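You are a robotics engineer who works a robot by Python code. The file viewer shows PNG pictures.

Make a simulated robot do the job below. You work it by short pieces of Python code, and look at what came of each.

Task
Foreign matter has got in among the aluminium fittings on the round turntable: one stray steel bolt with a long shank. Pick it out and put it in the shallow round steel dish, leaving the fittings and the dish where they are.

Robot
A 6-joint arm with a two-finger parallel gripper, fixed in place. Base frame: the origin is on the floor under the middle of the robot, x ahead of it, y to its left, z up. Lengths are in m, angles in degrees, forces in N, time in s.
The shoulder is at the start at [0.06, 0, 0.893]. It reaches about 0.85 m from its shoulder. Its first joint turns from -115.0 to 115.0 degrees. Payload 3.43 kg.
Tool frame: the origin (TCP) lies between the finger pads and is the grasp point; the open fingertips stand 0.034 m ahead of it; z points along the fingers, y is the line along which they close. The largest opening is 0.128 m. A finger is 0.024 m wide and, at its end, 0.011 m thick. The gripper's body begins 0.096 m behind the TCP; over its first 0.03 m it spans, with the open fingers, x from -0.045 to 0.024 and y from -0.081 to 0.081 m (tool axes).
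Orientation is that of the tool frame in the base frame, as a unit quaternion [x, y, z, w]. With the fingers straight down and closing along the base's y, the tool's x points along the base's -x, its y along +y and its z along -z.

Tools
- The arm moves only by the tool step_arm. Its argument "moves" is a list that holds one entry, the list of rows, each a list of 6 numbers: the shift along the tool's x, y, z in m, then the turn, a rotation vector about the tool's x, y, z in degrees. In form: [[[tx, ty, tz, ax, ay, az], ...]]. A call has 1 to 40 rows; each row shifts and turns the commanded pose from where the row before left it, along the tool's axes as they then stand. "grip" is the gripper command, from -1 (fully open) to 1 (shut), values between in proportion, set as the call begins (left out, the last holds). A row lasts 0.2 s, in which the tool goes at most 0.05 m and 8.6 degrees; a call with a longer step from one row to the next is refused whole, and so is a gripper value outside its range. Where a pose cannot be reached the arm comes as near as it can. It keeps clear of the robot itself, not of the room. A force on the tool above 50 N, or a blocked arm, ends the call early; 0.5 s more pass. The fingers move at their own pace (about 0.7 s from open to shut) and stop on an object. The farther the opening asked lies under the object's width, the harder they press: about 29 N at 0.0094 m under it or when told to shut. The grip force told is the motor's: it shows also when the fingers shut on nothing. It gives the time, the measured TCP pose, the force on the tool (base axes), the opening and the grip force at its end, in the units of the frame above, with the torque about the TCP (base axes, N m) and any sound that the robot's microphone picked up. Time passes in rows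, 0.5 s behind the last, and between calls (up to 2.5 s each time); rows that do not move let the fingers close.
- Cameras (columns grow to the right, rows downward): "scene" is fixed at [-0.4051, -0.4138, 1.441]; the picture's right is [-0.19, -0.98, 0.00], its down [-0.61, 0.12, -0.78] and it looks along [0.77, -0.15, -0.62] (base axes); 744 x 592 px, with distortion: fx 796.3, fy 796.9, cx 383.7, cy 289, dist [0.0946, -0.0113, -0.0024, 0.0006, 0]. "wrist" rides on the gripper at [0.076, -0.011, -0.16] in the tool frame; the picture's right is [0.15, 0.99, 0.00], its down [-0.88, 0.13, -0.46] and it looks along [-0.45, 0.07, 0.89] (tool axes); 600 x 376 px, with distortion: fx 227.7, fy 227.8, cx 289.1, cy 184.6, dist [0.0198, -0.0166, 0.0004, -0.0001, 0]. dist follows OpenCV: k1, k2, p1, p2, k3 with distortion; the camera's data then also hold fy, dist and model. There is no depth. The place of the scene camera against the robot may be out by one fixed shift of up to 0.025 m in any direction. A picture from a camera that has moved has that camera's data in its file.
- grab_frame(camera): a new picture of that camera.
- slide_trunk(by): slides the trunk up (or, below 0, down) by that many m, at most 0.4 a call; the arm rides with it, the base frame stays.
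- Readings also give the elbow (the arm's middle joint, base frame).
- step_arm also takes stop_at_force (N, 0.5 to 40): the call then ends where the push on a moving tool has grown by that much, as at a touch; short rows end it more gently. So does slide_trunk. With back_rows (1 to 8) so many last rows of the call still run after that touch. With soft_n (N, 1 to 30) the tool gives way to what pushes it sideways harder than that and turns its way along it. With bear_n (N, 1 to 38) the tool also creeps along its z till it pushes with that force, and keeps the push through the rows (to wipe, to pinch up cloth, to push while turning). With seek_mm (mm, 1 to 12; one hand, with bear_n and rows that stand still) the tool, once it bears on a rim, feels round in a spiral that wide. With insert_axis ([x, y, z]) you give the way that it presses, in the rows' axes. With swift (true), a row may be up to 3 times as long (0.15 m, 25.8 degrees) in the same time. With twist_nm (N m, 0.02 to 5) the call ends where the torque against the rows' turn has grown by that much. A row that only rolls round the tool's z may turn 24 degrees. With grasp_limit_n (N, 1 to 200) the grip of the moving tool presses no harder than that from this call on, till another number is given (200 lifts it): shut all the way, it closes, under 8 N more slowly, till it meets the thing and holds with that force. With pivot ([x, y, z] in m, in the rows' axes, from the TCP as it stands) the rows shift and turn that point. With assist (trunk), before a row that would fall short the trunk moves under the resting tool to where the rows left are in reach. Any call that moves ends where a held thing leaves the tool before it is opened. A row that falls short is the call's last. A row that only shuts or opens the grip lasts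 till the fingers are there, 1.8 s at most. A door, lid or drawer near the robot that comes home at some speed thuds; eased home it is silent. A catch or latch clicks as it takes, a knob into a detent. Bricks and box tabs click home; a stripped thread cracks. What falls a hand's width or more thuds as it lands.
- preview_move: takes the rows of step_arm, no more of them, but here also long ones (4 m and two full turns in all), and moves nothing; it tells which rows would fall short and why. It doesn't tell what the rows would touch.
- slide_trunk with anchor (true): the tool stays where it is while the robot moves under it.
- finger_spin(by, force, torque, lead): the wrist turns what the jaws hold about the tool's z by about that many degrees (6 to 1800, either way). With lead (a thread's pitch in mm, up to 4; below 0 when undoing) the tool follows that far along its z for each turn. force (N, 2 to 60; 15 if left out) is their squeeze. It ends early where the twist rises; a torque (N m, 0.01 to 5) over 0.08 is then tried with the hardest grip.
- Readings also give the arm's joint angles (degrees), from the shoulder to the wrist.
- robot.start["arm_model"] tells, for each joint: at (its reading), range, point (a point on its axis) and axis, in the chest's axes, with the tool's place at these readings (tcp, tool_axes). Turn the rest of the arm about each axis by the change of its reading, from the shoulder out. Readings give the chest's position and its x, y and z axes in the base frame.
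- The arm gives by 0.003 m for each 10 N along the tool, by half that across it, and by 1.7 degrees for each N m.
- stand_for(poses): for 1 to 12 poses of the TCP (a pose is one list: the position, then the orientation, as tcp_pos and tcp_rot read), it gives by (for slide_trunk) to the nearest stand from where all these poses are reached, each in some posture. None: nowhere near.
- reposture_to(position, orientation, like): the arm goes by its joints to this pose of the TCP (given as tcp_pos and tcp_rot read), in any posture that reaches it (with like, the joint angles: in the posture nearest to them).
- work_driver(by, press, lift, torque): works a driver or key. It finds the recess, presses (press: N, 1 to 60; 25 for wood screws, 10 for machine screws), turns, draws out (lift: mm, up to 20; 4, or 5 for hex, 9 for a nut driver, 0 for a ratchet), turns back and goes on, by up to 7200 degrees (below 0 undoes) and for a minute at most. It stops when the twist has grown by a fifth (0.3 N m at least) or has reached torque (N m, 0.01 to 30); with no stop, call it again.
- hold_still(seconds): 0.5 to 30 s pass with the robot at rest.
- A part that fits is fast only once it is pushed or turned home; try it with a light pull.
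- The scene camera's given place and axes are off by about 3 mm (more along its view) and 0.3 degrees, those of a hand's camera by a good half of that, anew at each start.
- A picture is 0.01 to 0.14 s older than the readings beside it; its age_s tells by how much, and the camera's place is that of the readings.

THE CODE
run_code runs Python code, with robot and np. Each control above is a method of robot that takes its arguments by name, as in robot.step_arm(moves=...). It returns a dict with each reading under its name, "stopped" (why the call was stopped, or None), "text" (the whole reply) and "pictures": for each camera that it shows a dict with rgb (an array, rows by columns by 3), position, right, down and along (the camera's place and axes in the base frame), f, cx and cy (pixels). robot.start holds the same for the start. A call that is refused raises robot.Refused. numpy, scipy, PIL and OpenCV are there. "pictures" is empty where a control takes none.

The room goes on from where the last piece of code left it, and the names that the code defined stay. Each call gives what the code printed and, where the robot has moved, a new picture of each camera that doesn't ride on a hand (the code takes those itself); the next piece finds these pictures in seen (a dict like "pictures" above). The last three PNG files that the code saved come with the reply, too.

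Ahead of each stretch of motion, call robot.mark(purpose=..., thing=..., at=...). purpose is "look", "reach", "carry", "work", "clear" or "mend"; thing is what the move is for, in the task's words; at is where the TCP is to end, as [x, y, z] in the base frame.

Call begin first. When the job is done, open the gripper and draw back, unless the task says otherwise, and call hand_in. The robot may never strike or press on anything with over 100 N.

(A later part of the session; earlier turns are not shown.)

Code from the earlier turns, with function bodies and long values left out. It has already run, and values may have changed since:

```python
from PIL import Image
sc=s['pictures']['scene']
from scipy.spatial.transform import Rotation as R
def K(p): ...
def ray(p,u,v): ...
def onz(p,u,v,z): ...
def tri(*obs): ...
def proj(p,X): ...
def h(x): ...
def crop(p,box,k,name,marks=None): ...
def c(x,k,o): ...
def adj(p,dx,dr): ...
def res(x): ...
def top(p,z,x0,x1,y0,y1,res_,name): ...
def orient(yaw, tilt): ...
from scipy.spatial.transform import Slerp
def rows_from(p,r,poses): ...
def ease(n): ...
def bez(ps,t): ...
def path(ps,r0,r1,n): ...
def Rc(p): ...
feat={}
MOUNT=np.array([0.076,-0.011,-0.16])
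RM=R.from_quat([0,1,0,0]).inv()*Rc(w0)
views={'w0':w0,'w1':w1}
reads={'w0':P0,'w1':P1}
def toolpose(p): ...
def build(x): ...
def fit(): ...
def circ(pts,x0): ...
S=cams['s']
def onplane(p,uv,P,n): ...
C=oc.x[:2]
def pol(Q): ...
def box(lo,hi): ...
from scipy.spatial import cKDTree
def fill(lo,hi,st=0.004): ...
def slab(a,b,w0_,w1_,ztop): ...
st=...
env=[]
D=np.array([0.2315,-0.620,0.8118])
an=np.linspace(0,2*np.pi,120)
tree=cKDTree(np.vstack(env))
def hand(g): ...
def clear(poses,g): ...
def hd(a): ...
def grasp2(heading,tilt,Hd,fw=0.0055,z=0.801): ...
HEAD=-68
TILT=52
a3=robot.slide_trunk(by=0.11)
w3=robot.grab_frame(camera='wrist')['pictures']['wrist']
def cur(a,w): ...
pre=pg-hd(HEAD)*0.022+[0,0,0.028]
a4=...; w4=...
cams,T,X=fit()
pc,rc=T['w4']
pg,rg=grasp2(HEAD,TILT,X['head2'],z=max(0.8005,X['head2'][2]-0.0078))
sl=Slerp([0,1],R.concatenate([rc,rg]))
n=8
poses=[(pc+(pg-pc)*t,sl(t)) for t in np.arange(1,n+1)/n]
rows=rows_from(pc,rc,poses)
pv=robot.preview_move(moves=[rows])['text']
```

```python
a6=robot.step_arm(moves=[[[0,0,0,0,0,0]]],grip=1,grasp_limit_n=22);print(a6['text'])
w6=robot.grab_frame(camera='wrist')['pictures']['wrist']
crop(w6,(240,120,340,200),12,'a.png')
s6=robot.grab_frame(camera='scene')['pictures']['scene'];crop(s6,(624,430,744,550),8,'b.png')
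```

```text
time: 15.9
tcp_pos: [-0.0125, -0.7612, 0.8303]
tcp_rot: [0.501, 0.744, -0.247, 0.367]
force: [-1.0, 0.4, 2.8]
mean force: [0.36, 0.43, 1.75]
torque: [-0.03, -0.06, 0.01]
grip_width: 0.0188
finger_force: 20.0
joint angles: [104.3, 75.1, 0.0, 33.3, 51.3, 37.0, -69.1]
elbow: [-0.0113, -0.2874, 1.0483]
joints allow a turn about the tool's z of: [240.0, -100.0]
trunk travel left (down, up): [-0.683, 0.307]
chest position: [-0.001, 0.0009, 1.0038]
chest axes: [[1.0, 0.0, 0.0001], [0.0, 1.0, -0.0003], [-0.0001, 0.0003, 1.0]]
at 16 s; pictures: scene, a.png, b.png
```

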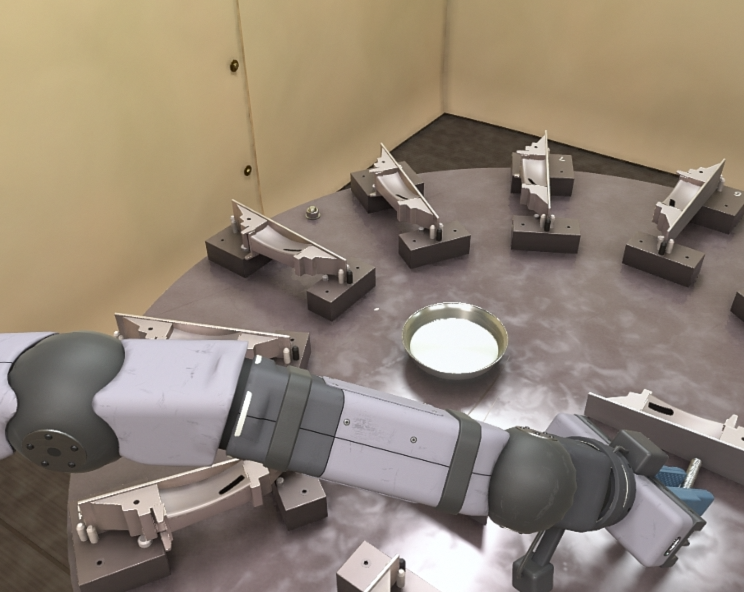

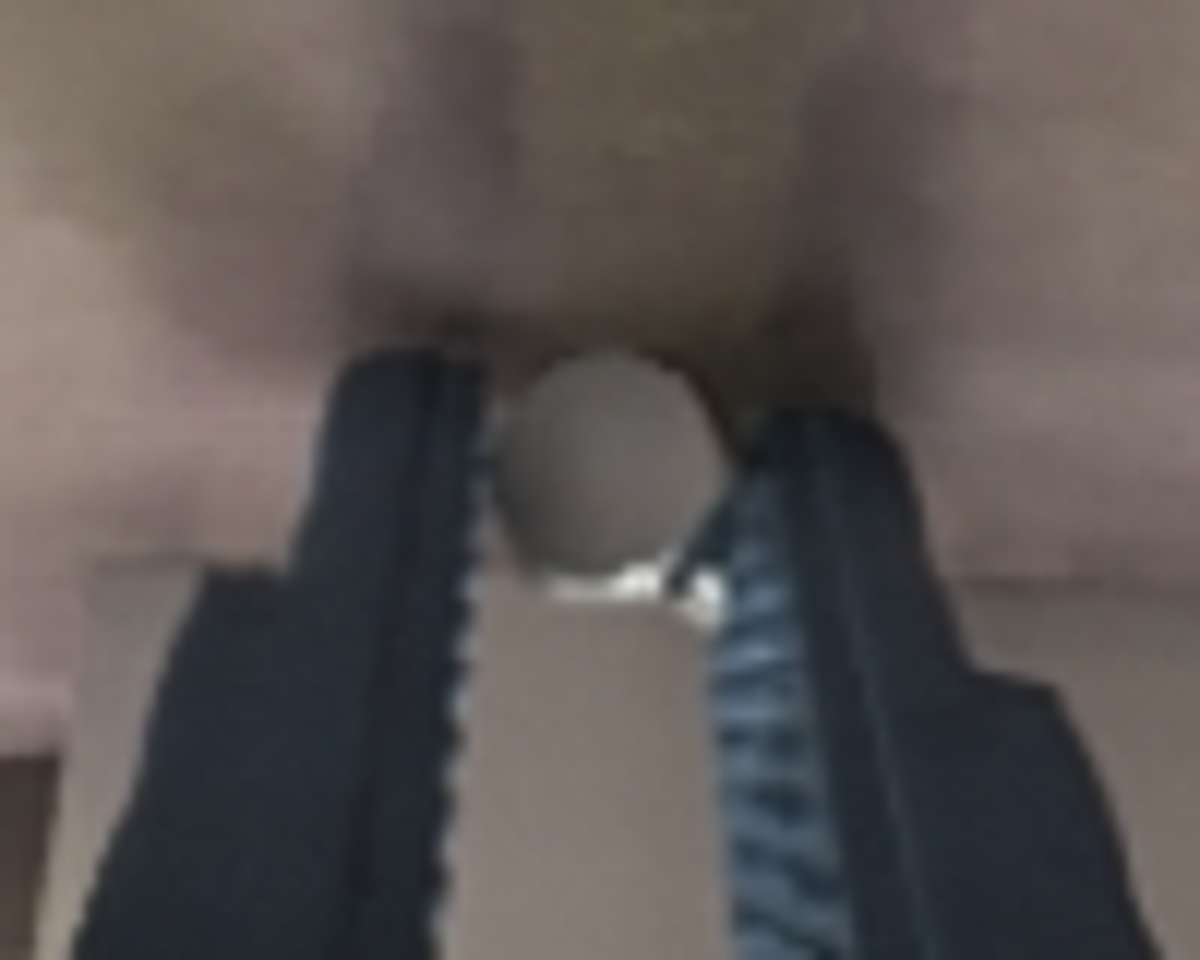

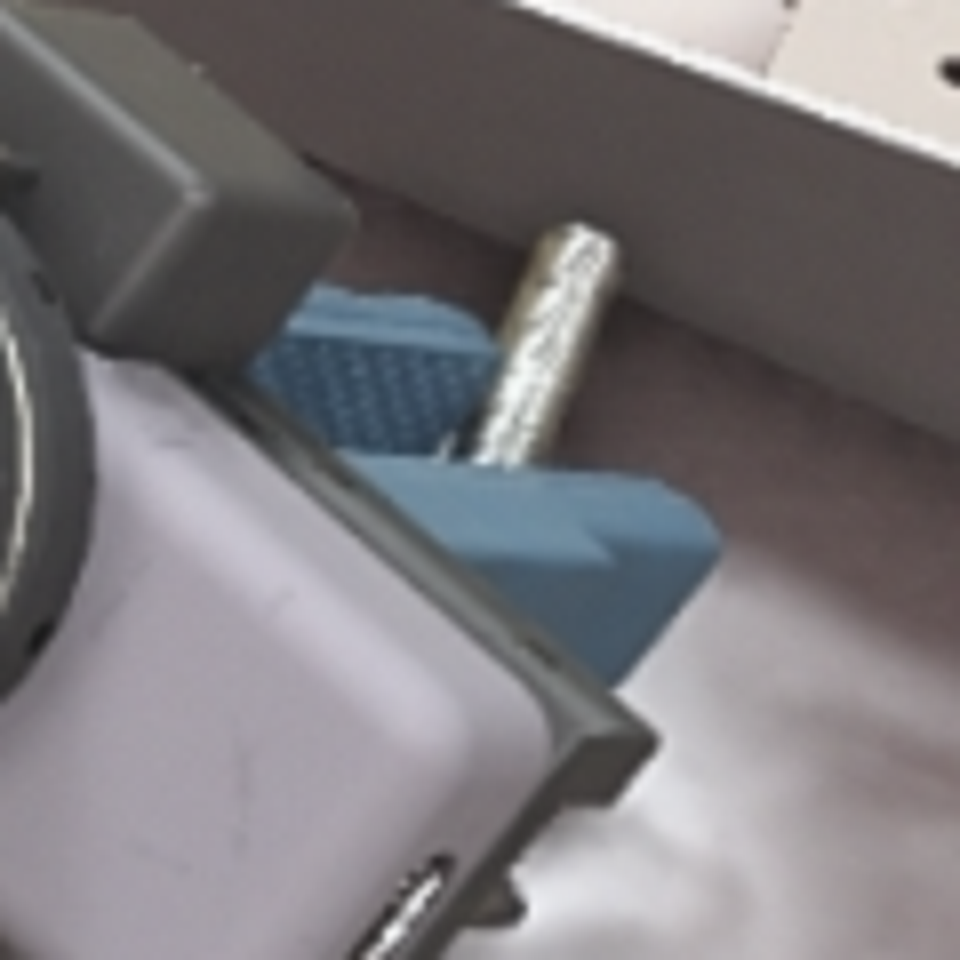

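```python
pc,rc=cur(a6,w6)
hb=X['head2'].copy();tb=onz(S,c(582,8,624),c(256,8,430),0.8055);tb=hb+(tb-hb)/np.linalg.norm(tb-hb)*0.0565
hT=rc.inv().apply(hb-pc);tT=rc.inv().apply(tb-pc);print(hT,tT,np.degrees(np.arctan2(*(tb-hb)[1::-1])))
rd=orient(-68+90,48)
u=rd.apply(tT-hT);u[2]=0;u/=np.linalg.norm(u)
tipd=D+u*0.040+[0,0,0.0055]
pd=tipd-rd.apply(tT);print('place',pd,'head',pd+rd.apply(hT),clear([(pd,rd)],0.034))
ab=pd+[0,0,0.062]
ctrl=[pc,pc-hd(-50)*0.06+[0,0,0.11],ab+[-0.07,-0.04,0.05],ab]
poses=path(ctrl,rc,rd,16)
print(clear(poses,0.02))
for p,r in poses:
    Wb=p+r.apply(np.linspace(hT,tT,10));print(Wb[0],round(tree.query(Wb)[0].min(),3))
rows=rows_from(pc,rc,poses)
pv=robot.preview_move(moves=[rows_from(pc,rc,poses+[(pd,rd)])])['text'];print(pv)
if 'every row' in pv:
    robot.mark(purpose='carry',thing='stray steel bolt',at=[float(v) for v in pd])
    a7=robot.step_arm(moves=[rows]);print(a7['text'],ab)
    w7=robot.grab_frame(camera='wrist')['pictures']['wrist']
    crop(w7,(190,50,400,210),6,'a.png')
    s7=robot.grab_frame(camera='scene')['pictures']['scene'];crop(s7,(370,240,540,390),7,'b.png')
```

```text
[ 0.0088 -0.0006  0.0239] [-0.0198  0.0231  0.0664] -42.99311660809459
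place [ 0.2159 -0.5979  0.847 ] head [ 0.2198 -0.6091  0.8245] {'fing': (0.007, 0.8154), 'body': (0.045, 0.8927), 'flange': (0.042, 0.924), 'cam': (0.037, 0.8811)}
{'fing': (0.024, 0.8031), 'body': (0.025, 0.872), 'flange': (0.018, 0.8982), 'cam': (0.026, 0.8538)}
[-0.0085 -0.7725  0.8118] 0.002
[-0.0108 -0.7684  0.8208] 0.002
[-0.0124 -0.7615  0.8344] 0.006
[-0.0105 -0.7516  0.851 ] 0.011
[-0.0024 -0.739   0.8685] 0.023
[ 0.0132 -0.7239  0.8848] 0.036
[ 0.0364 -0.707   0.8982] 0.048
[ 0.0655 -0.6892  0.9075] 0.055
[ 0.0976 -0.6716  0.9123] 0.067
[ 0.1296 -0.6552  0.9127] 0.084
[ 0.1585 -0.6409  0.9096] 0.073
[ 0.1821 -0.6291  0.9041] 0.068
[ 0.1996 -0.6201  0.8977] 0.063
[ 0.2113 -0.6139  0.8919] 0.058
[ 0.2177 -0.6103  0.8879] 0.054
[ 0.2198 -0.6091  0.8865] 0.052
every row is in reach
time: 19.4
tcp_pos: [0.2171, -0.5972, 0.9099]
tcp_rot: [0.51, 0.76, -0.226, 0.335]
force: [0.2, -0.5, -0.4]
torque: [0.03, -0.02, -0.01]
grip_width: 0.0188
finger_force: 19.7
joint angles: [78.4, 29.7, 0.0, 99.6, 65.3, 8.7, -72.4]
elbow: [0.0936, -0.1725, 1.2463]
joints allow a turn about the tool's z of: [250.0, -100.0]
trunk travel left (down, up): [-0.683, 0.307]
chest position: [-0.0009, 0.0005, 1.0038]
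chest axes: [[1.0, 0.0, 0.0], [0.0, 1.0, 0.0001], [0.0, -0.0001, 1.0]] [ 0.2159 -0.5979  0.909 ]
at 19 s; pictures: scene, a.png, b.png
```

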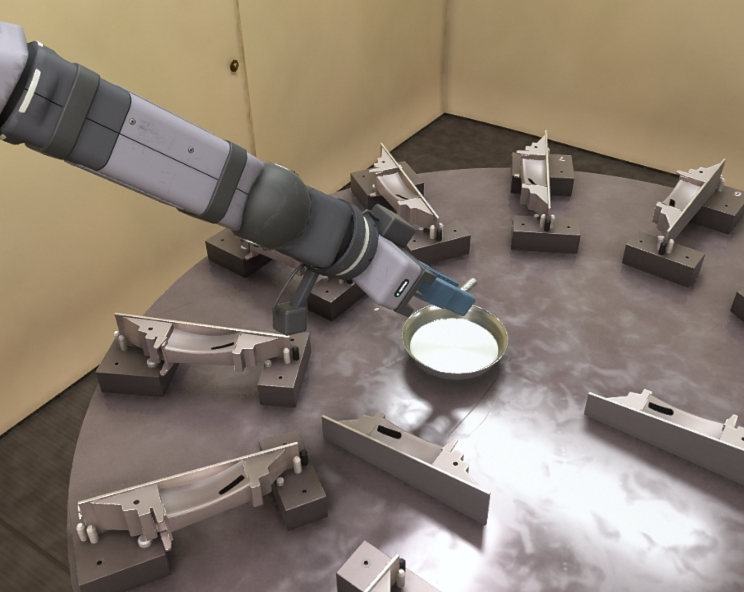

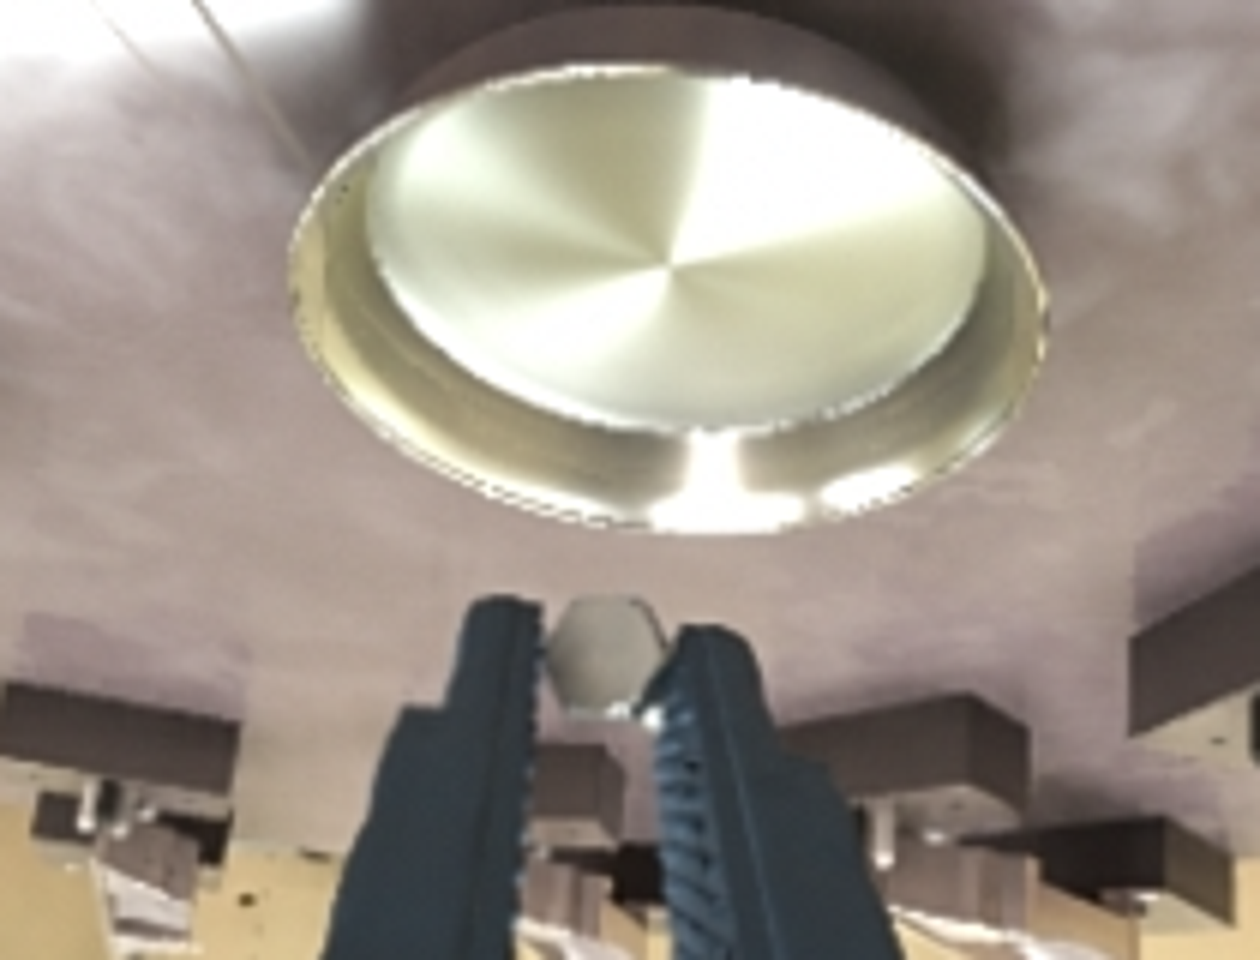

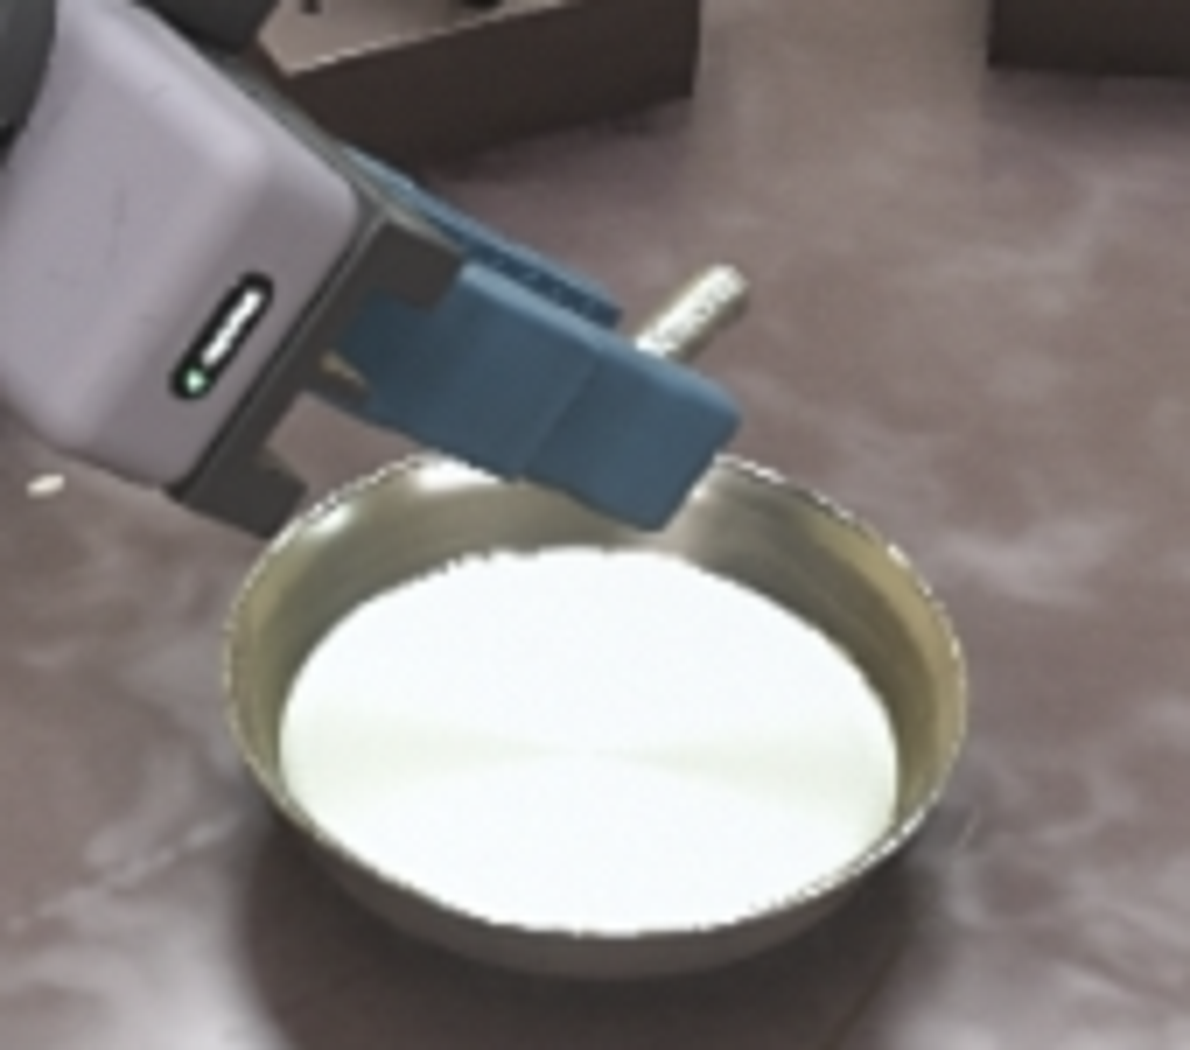

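```python
import io,contextlib
views['w7']=w7;reads['w7']=np.array(a7['tcp_pos'])
feat['dish']['w7']=(c(669,6,190),c(266,6,50))
with contextlib.redirect_stdout(io.StringIO()): cams,T,X=fit()
pc,rc=T['w7'];D=X['dish'];print(D,pc)
print('tip px',(proj(cams['s'],pc+rc.apply(tT))[0]+0.5-[370,240])*7)
tipd=D+u*0.040+[0,0,0.004]
pd=tipd-rd.apply(tT)
sl=Slerp([0,1],R.concatenate([rc,rd]));n=14
poses=[(pc+(pd-pc)*t,sl(t)) for t in np.arange(1,n+1)/n]
rows=rows_from(pc,rc,poses)
pv=robot.preview_move(moves=[rows])['text'];print(pv,pd,clear(poses,0.032))
if 'every row' in pv:
    robot.mark(purpose='carry',thing='stray steel bolt',at=[float(v) for v in pd])
    a8=robot.step_arm(moves=[rows],stop_at_force=3);print(a8['text'])
    w8=robot.grab_frame(camera='wrist')['pictures']['wrist'];print(cur(a8,w8)[0])
    crop(w8,(190,70,400,230),6,'a.png')
    s8=robot.grab_frame(camera='scene')['pictures']['scene'];crop(s8,(370,250,540,400),7,'b.png')
```

```text
[ 0.231  -0.6202  0.8121] [ 0.2177 -0.5981  0.9101]
tip px [720.2913 288.8262]
every row is in reach [ 0.2155 -0.5981  0.8458] {'fing': (0.006, 0.8142), 'body': (0.044, 0.8915), 'flange': (0.041, 0.9228), 'cam': (0.036, 0.8799)}
time: 22.8
tcp_pos: [0.2135, -0.5984, 0.8468]
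tcp_rot: [0.511, 0.757, -0.226, 0.338]
force: [-0.7, 1.3, 1.1]
torque: [-0.05, -0.07, 0.03]
grip_width: 0.0188
finger_force: 20.2
joint angles: [78.9, 37.0, 0.0, 101.7, 127.1, 10.1, -134.6]
elbow: [0.0996, -0.2044, 1.2176]
joints allow a turn about the tool's z of: [310.0, -40.0]
trunk travel left (down, up): [-0.683, 0.307]
chest position: [-0.001, 0.0008, 1.0038]
chest axes: [[1.0, 0.0, 0.0001], [0.0, 1.0, -0.0002], [-0.0001, 0.0002, 1.0]]
[ 0.2135 -0.5985  0.847 ]
at 23 s; pictures: scene, a.png, b.png
```

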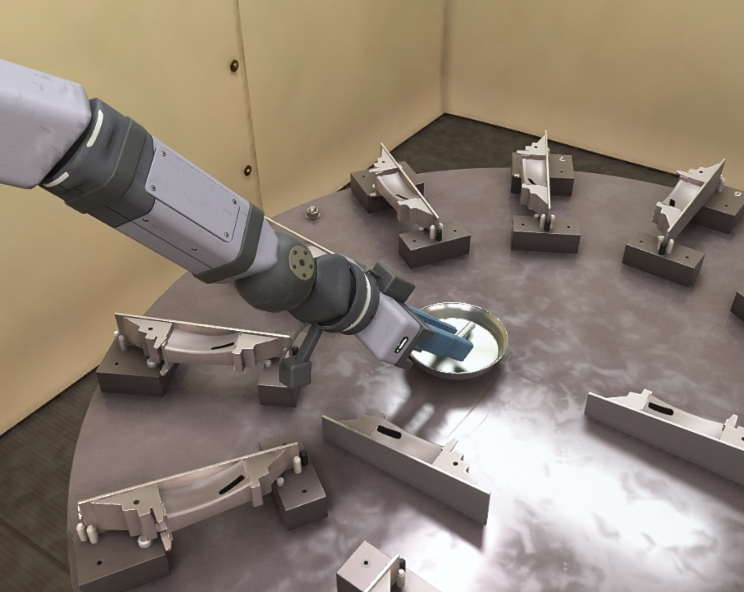

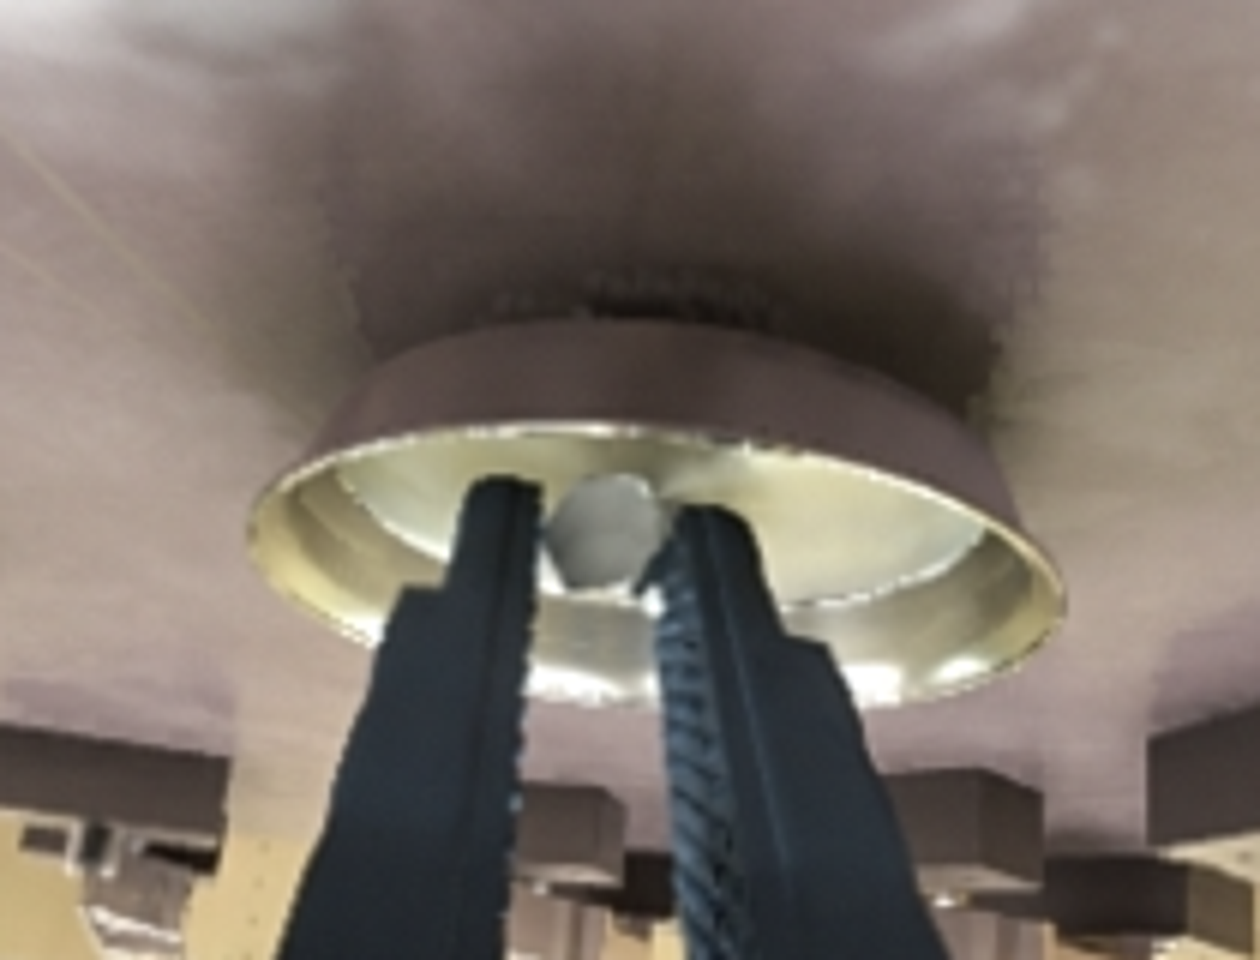

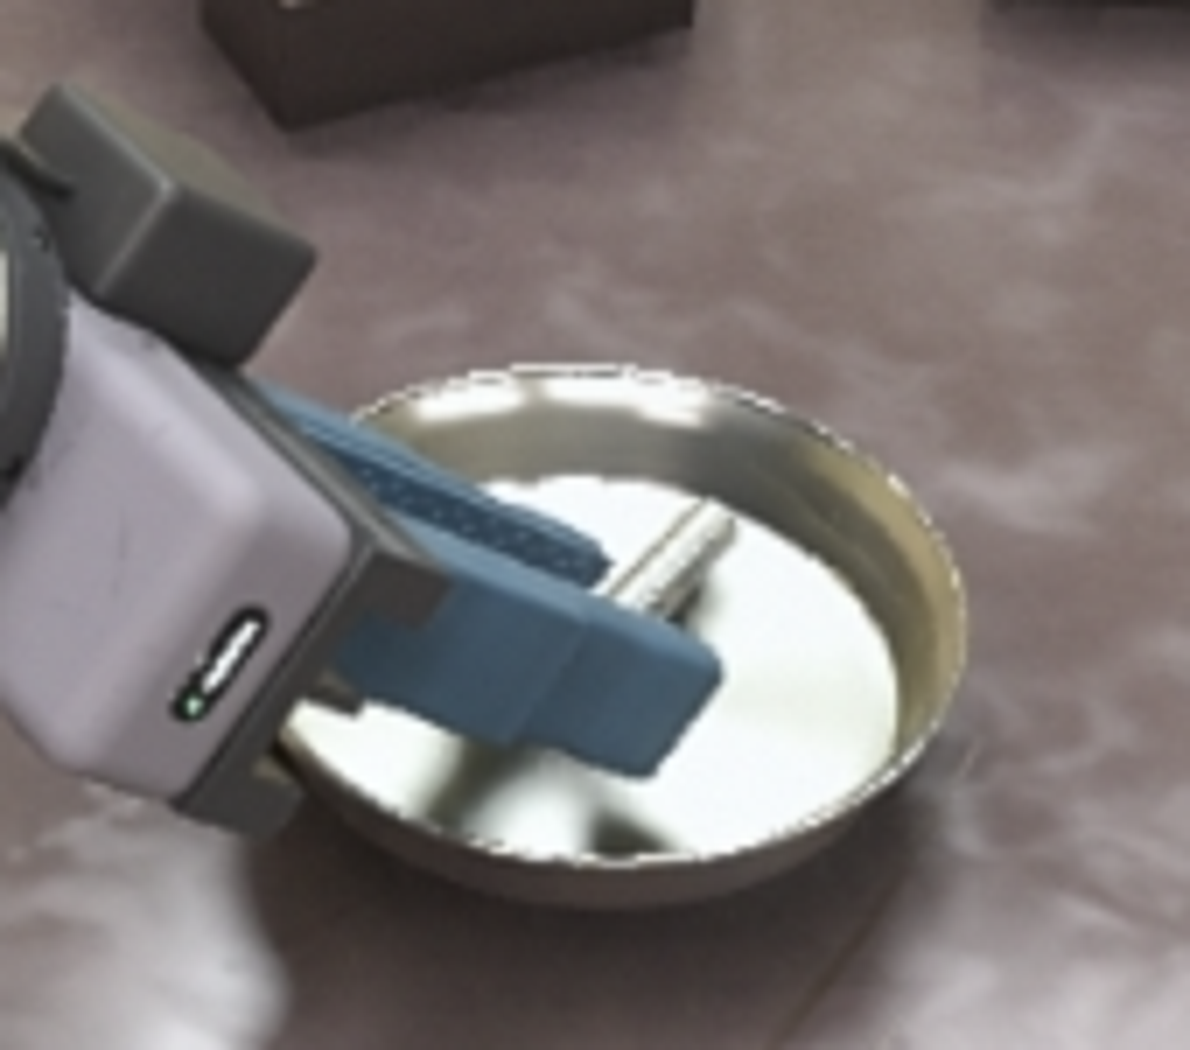

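```python
pc,rc=cur(a8,w8)
p1=pc+[0,0,0.045]-hd(-68)*0.012;p2=pc+[0,0,0.15]-hd(-68)*0.07
posesA=[(pc,rc),(pc,rc)]+[(pc+(p1-pc)*t,rc) for t in(0.08,0.24,0.46,0.72,1.0)]
posesB=[(p1+(p2-p1)*t,rc) for t in ease(7)]
pv=robot.preview_move(moves=[rows_from(pc,rc,posesA+posesB)])['text'];print(pv,clear(posesA,0.032),clear(posesB,0.128))
if 'every row' in pv:
    robot.mark(purpose='clear',thing='stray steel bolt',at=[float(v) for v in p2])
    a9=robot.step_arm(moves=[rows_from(pc,rc,posesA[:1])],grip=0.5);print(a9['grip_width'],a9['stopped'],a9['text'][-120:])
    if a9['grip_width']>0.028:
        a9=robot.step_arm(moves=[rows_from(pc,rc,posesA[2:])]);print(a9['text'])
        if not a9['stopped']:
            a10=robot.step_arm(moves=[rows_from(p1,rc,posesB)],grip=-1);print(a10['text'])
    w9=robot.grab_frame(camera='wrist')['pictures']['wrist']
    Image.fromarray(w9['rgb']).resize((1200,752),Image.LANCZOS).save('a.png')
    s9=robot.grab_frame(camera='scene')['pictures']['scene'];crop(s9,(370,270,540,400),7,'b.png')
    Image.fromarray(((s9['rgb'].astype(int)+sc['rgb'])//2).astype(np.uint8)).resize((1488,1184),Image.LANCZOS).save('c.png')
```

```text
every row is in reach {'fing': (0.006, 0.8152), 'body': (0.045, 0.8924), 'flange': (0.042, 0.9239), 'cam': (0.037, 0.8811)} {'fing': (0.035, 0.8653), 'body': (0.073, 0.9426), 'flange': (0.093, 0.9741), 'cam': (0.069, 0.9313)}
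0.0319 None -0.683, 0.307]
chest position: [-0.0009, 0.0006, 1.0038]
chest axes: [[1.0, 0.0, 0.0], [0.0, 1.0, 0.0], [0.0, 0.0, 1.0]]
time: 25.1
tcp_pos: [0.2088, -0.5859, 0.8895]
tcp_rot: [0.512, 0.756, -0.227, 0.338]
force: [-0.3, -0.4, 0.8]
torque: [-0.02, 0.01, 0.01]
grip_width: 0.0319
finger_force: 0.0
joint angles: [79.2, 29.8, 0.0, 104.2, 99.9, 8.4, -107.3]
elbow: [0.0924, -0.178, 1.2435]
joints allow a turn about the tool's z of: [280.0, -70.0]
trunk travel left (down, up): [-0.683, 0.307]
chest position: [-0.0009, 0.0005, 1.0038]
chest axes: [[1.0, 0.0, 0.0], [0.0, 1.0, 0.0001], [0.0, -0.0001, 1.0]]
time: 26.9
tcp_pos: [0.1881, -0.5301, 0.9964]
tcp_rot: [0.512, 0.756, -0.228, 0.338]
force: [0.7, -0.6, 0.3]
torque: [0.0, 0.01, 0.0]
grip_width: 0.1278
finger_force: 0.0
joint angles: [80.8, 9.8, 0.0, 111.2, 39.3, 15.0, -46.8]
elbow: [0.0731, -0.0846, 1.2896]
joints allow a turn about the tool's z of: [220.0, -130.0]
trunk travel left (down, up): [-0.683, 0.307]
chest position: [-0.0009, 0.0006, 1.0038]
chest axes: [[1.0, 0.0, 0.0], [0.0, 1.0, 0.0], [0.0, 0.0, 1.0]]
at 27 s; pictures: scene, a.png, b.png, c.png
```

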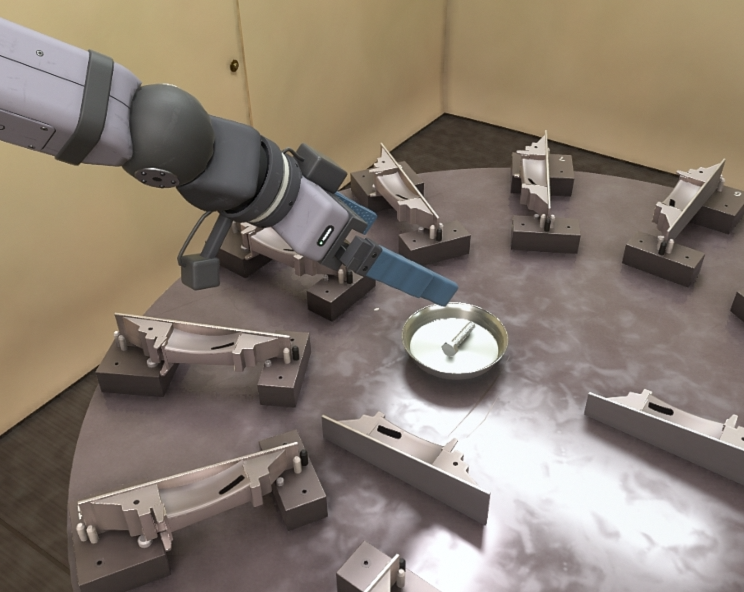

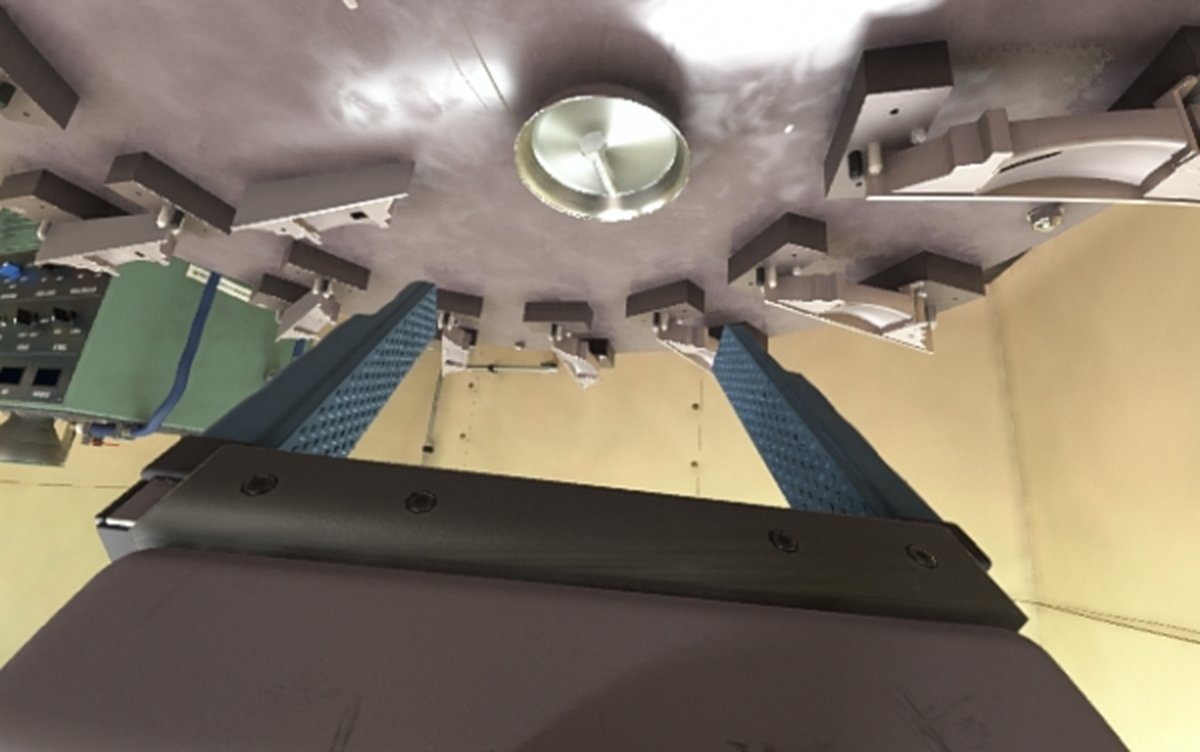

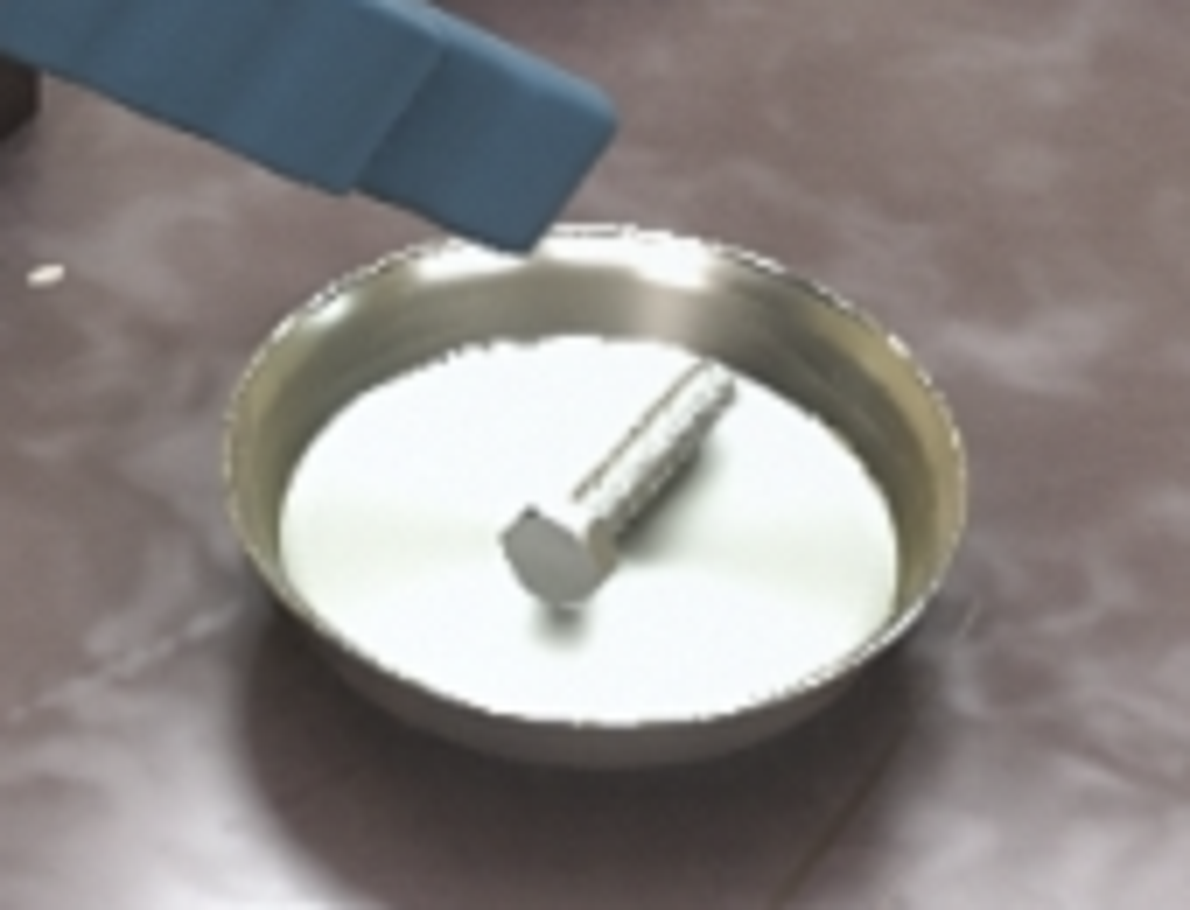

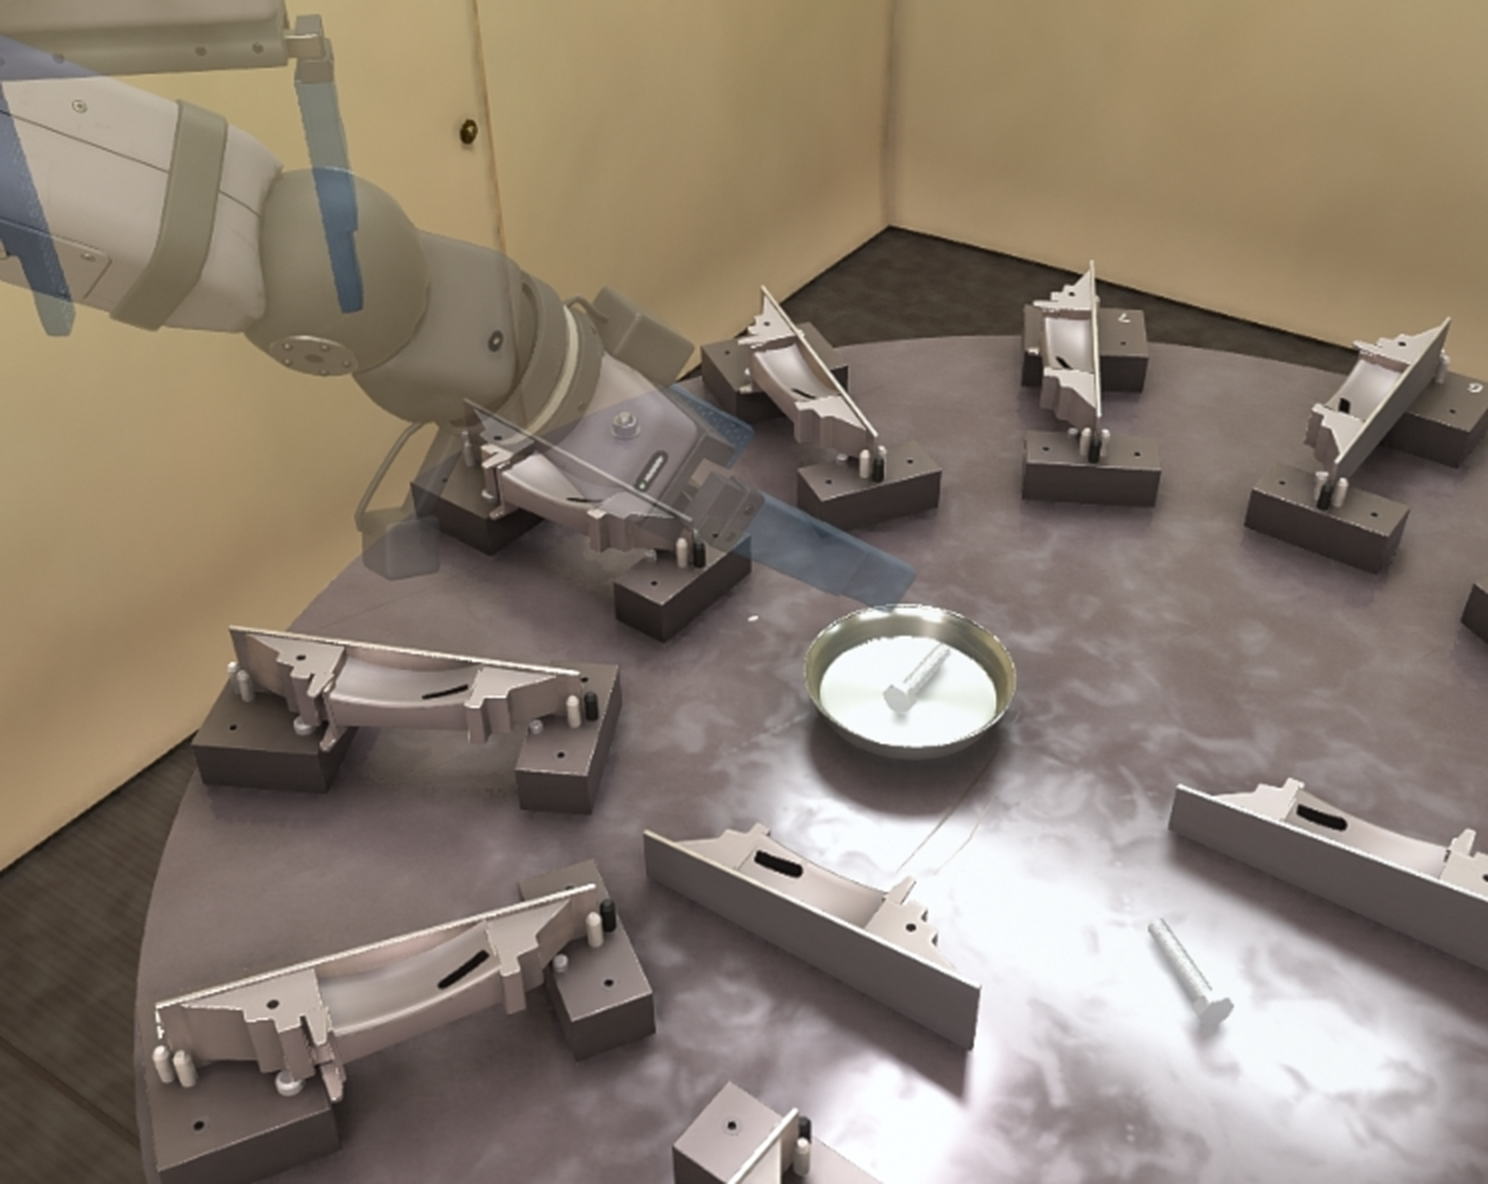

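Request:
hand_in()

```text
Handed in.
```

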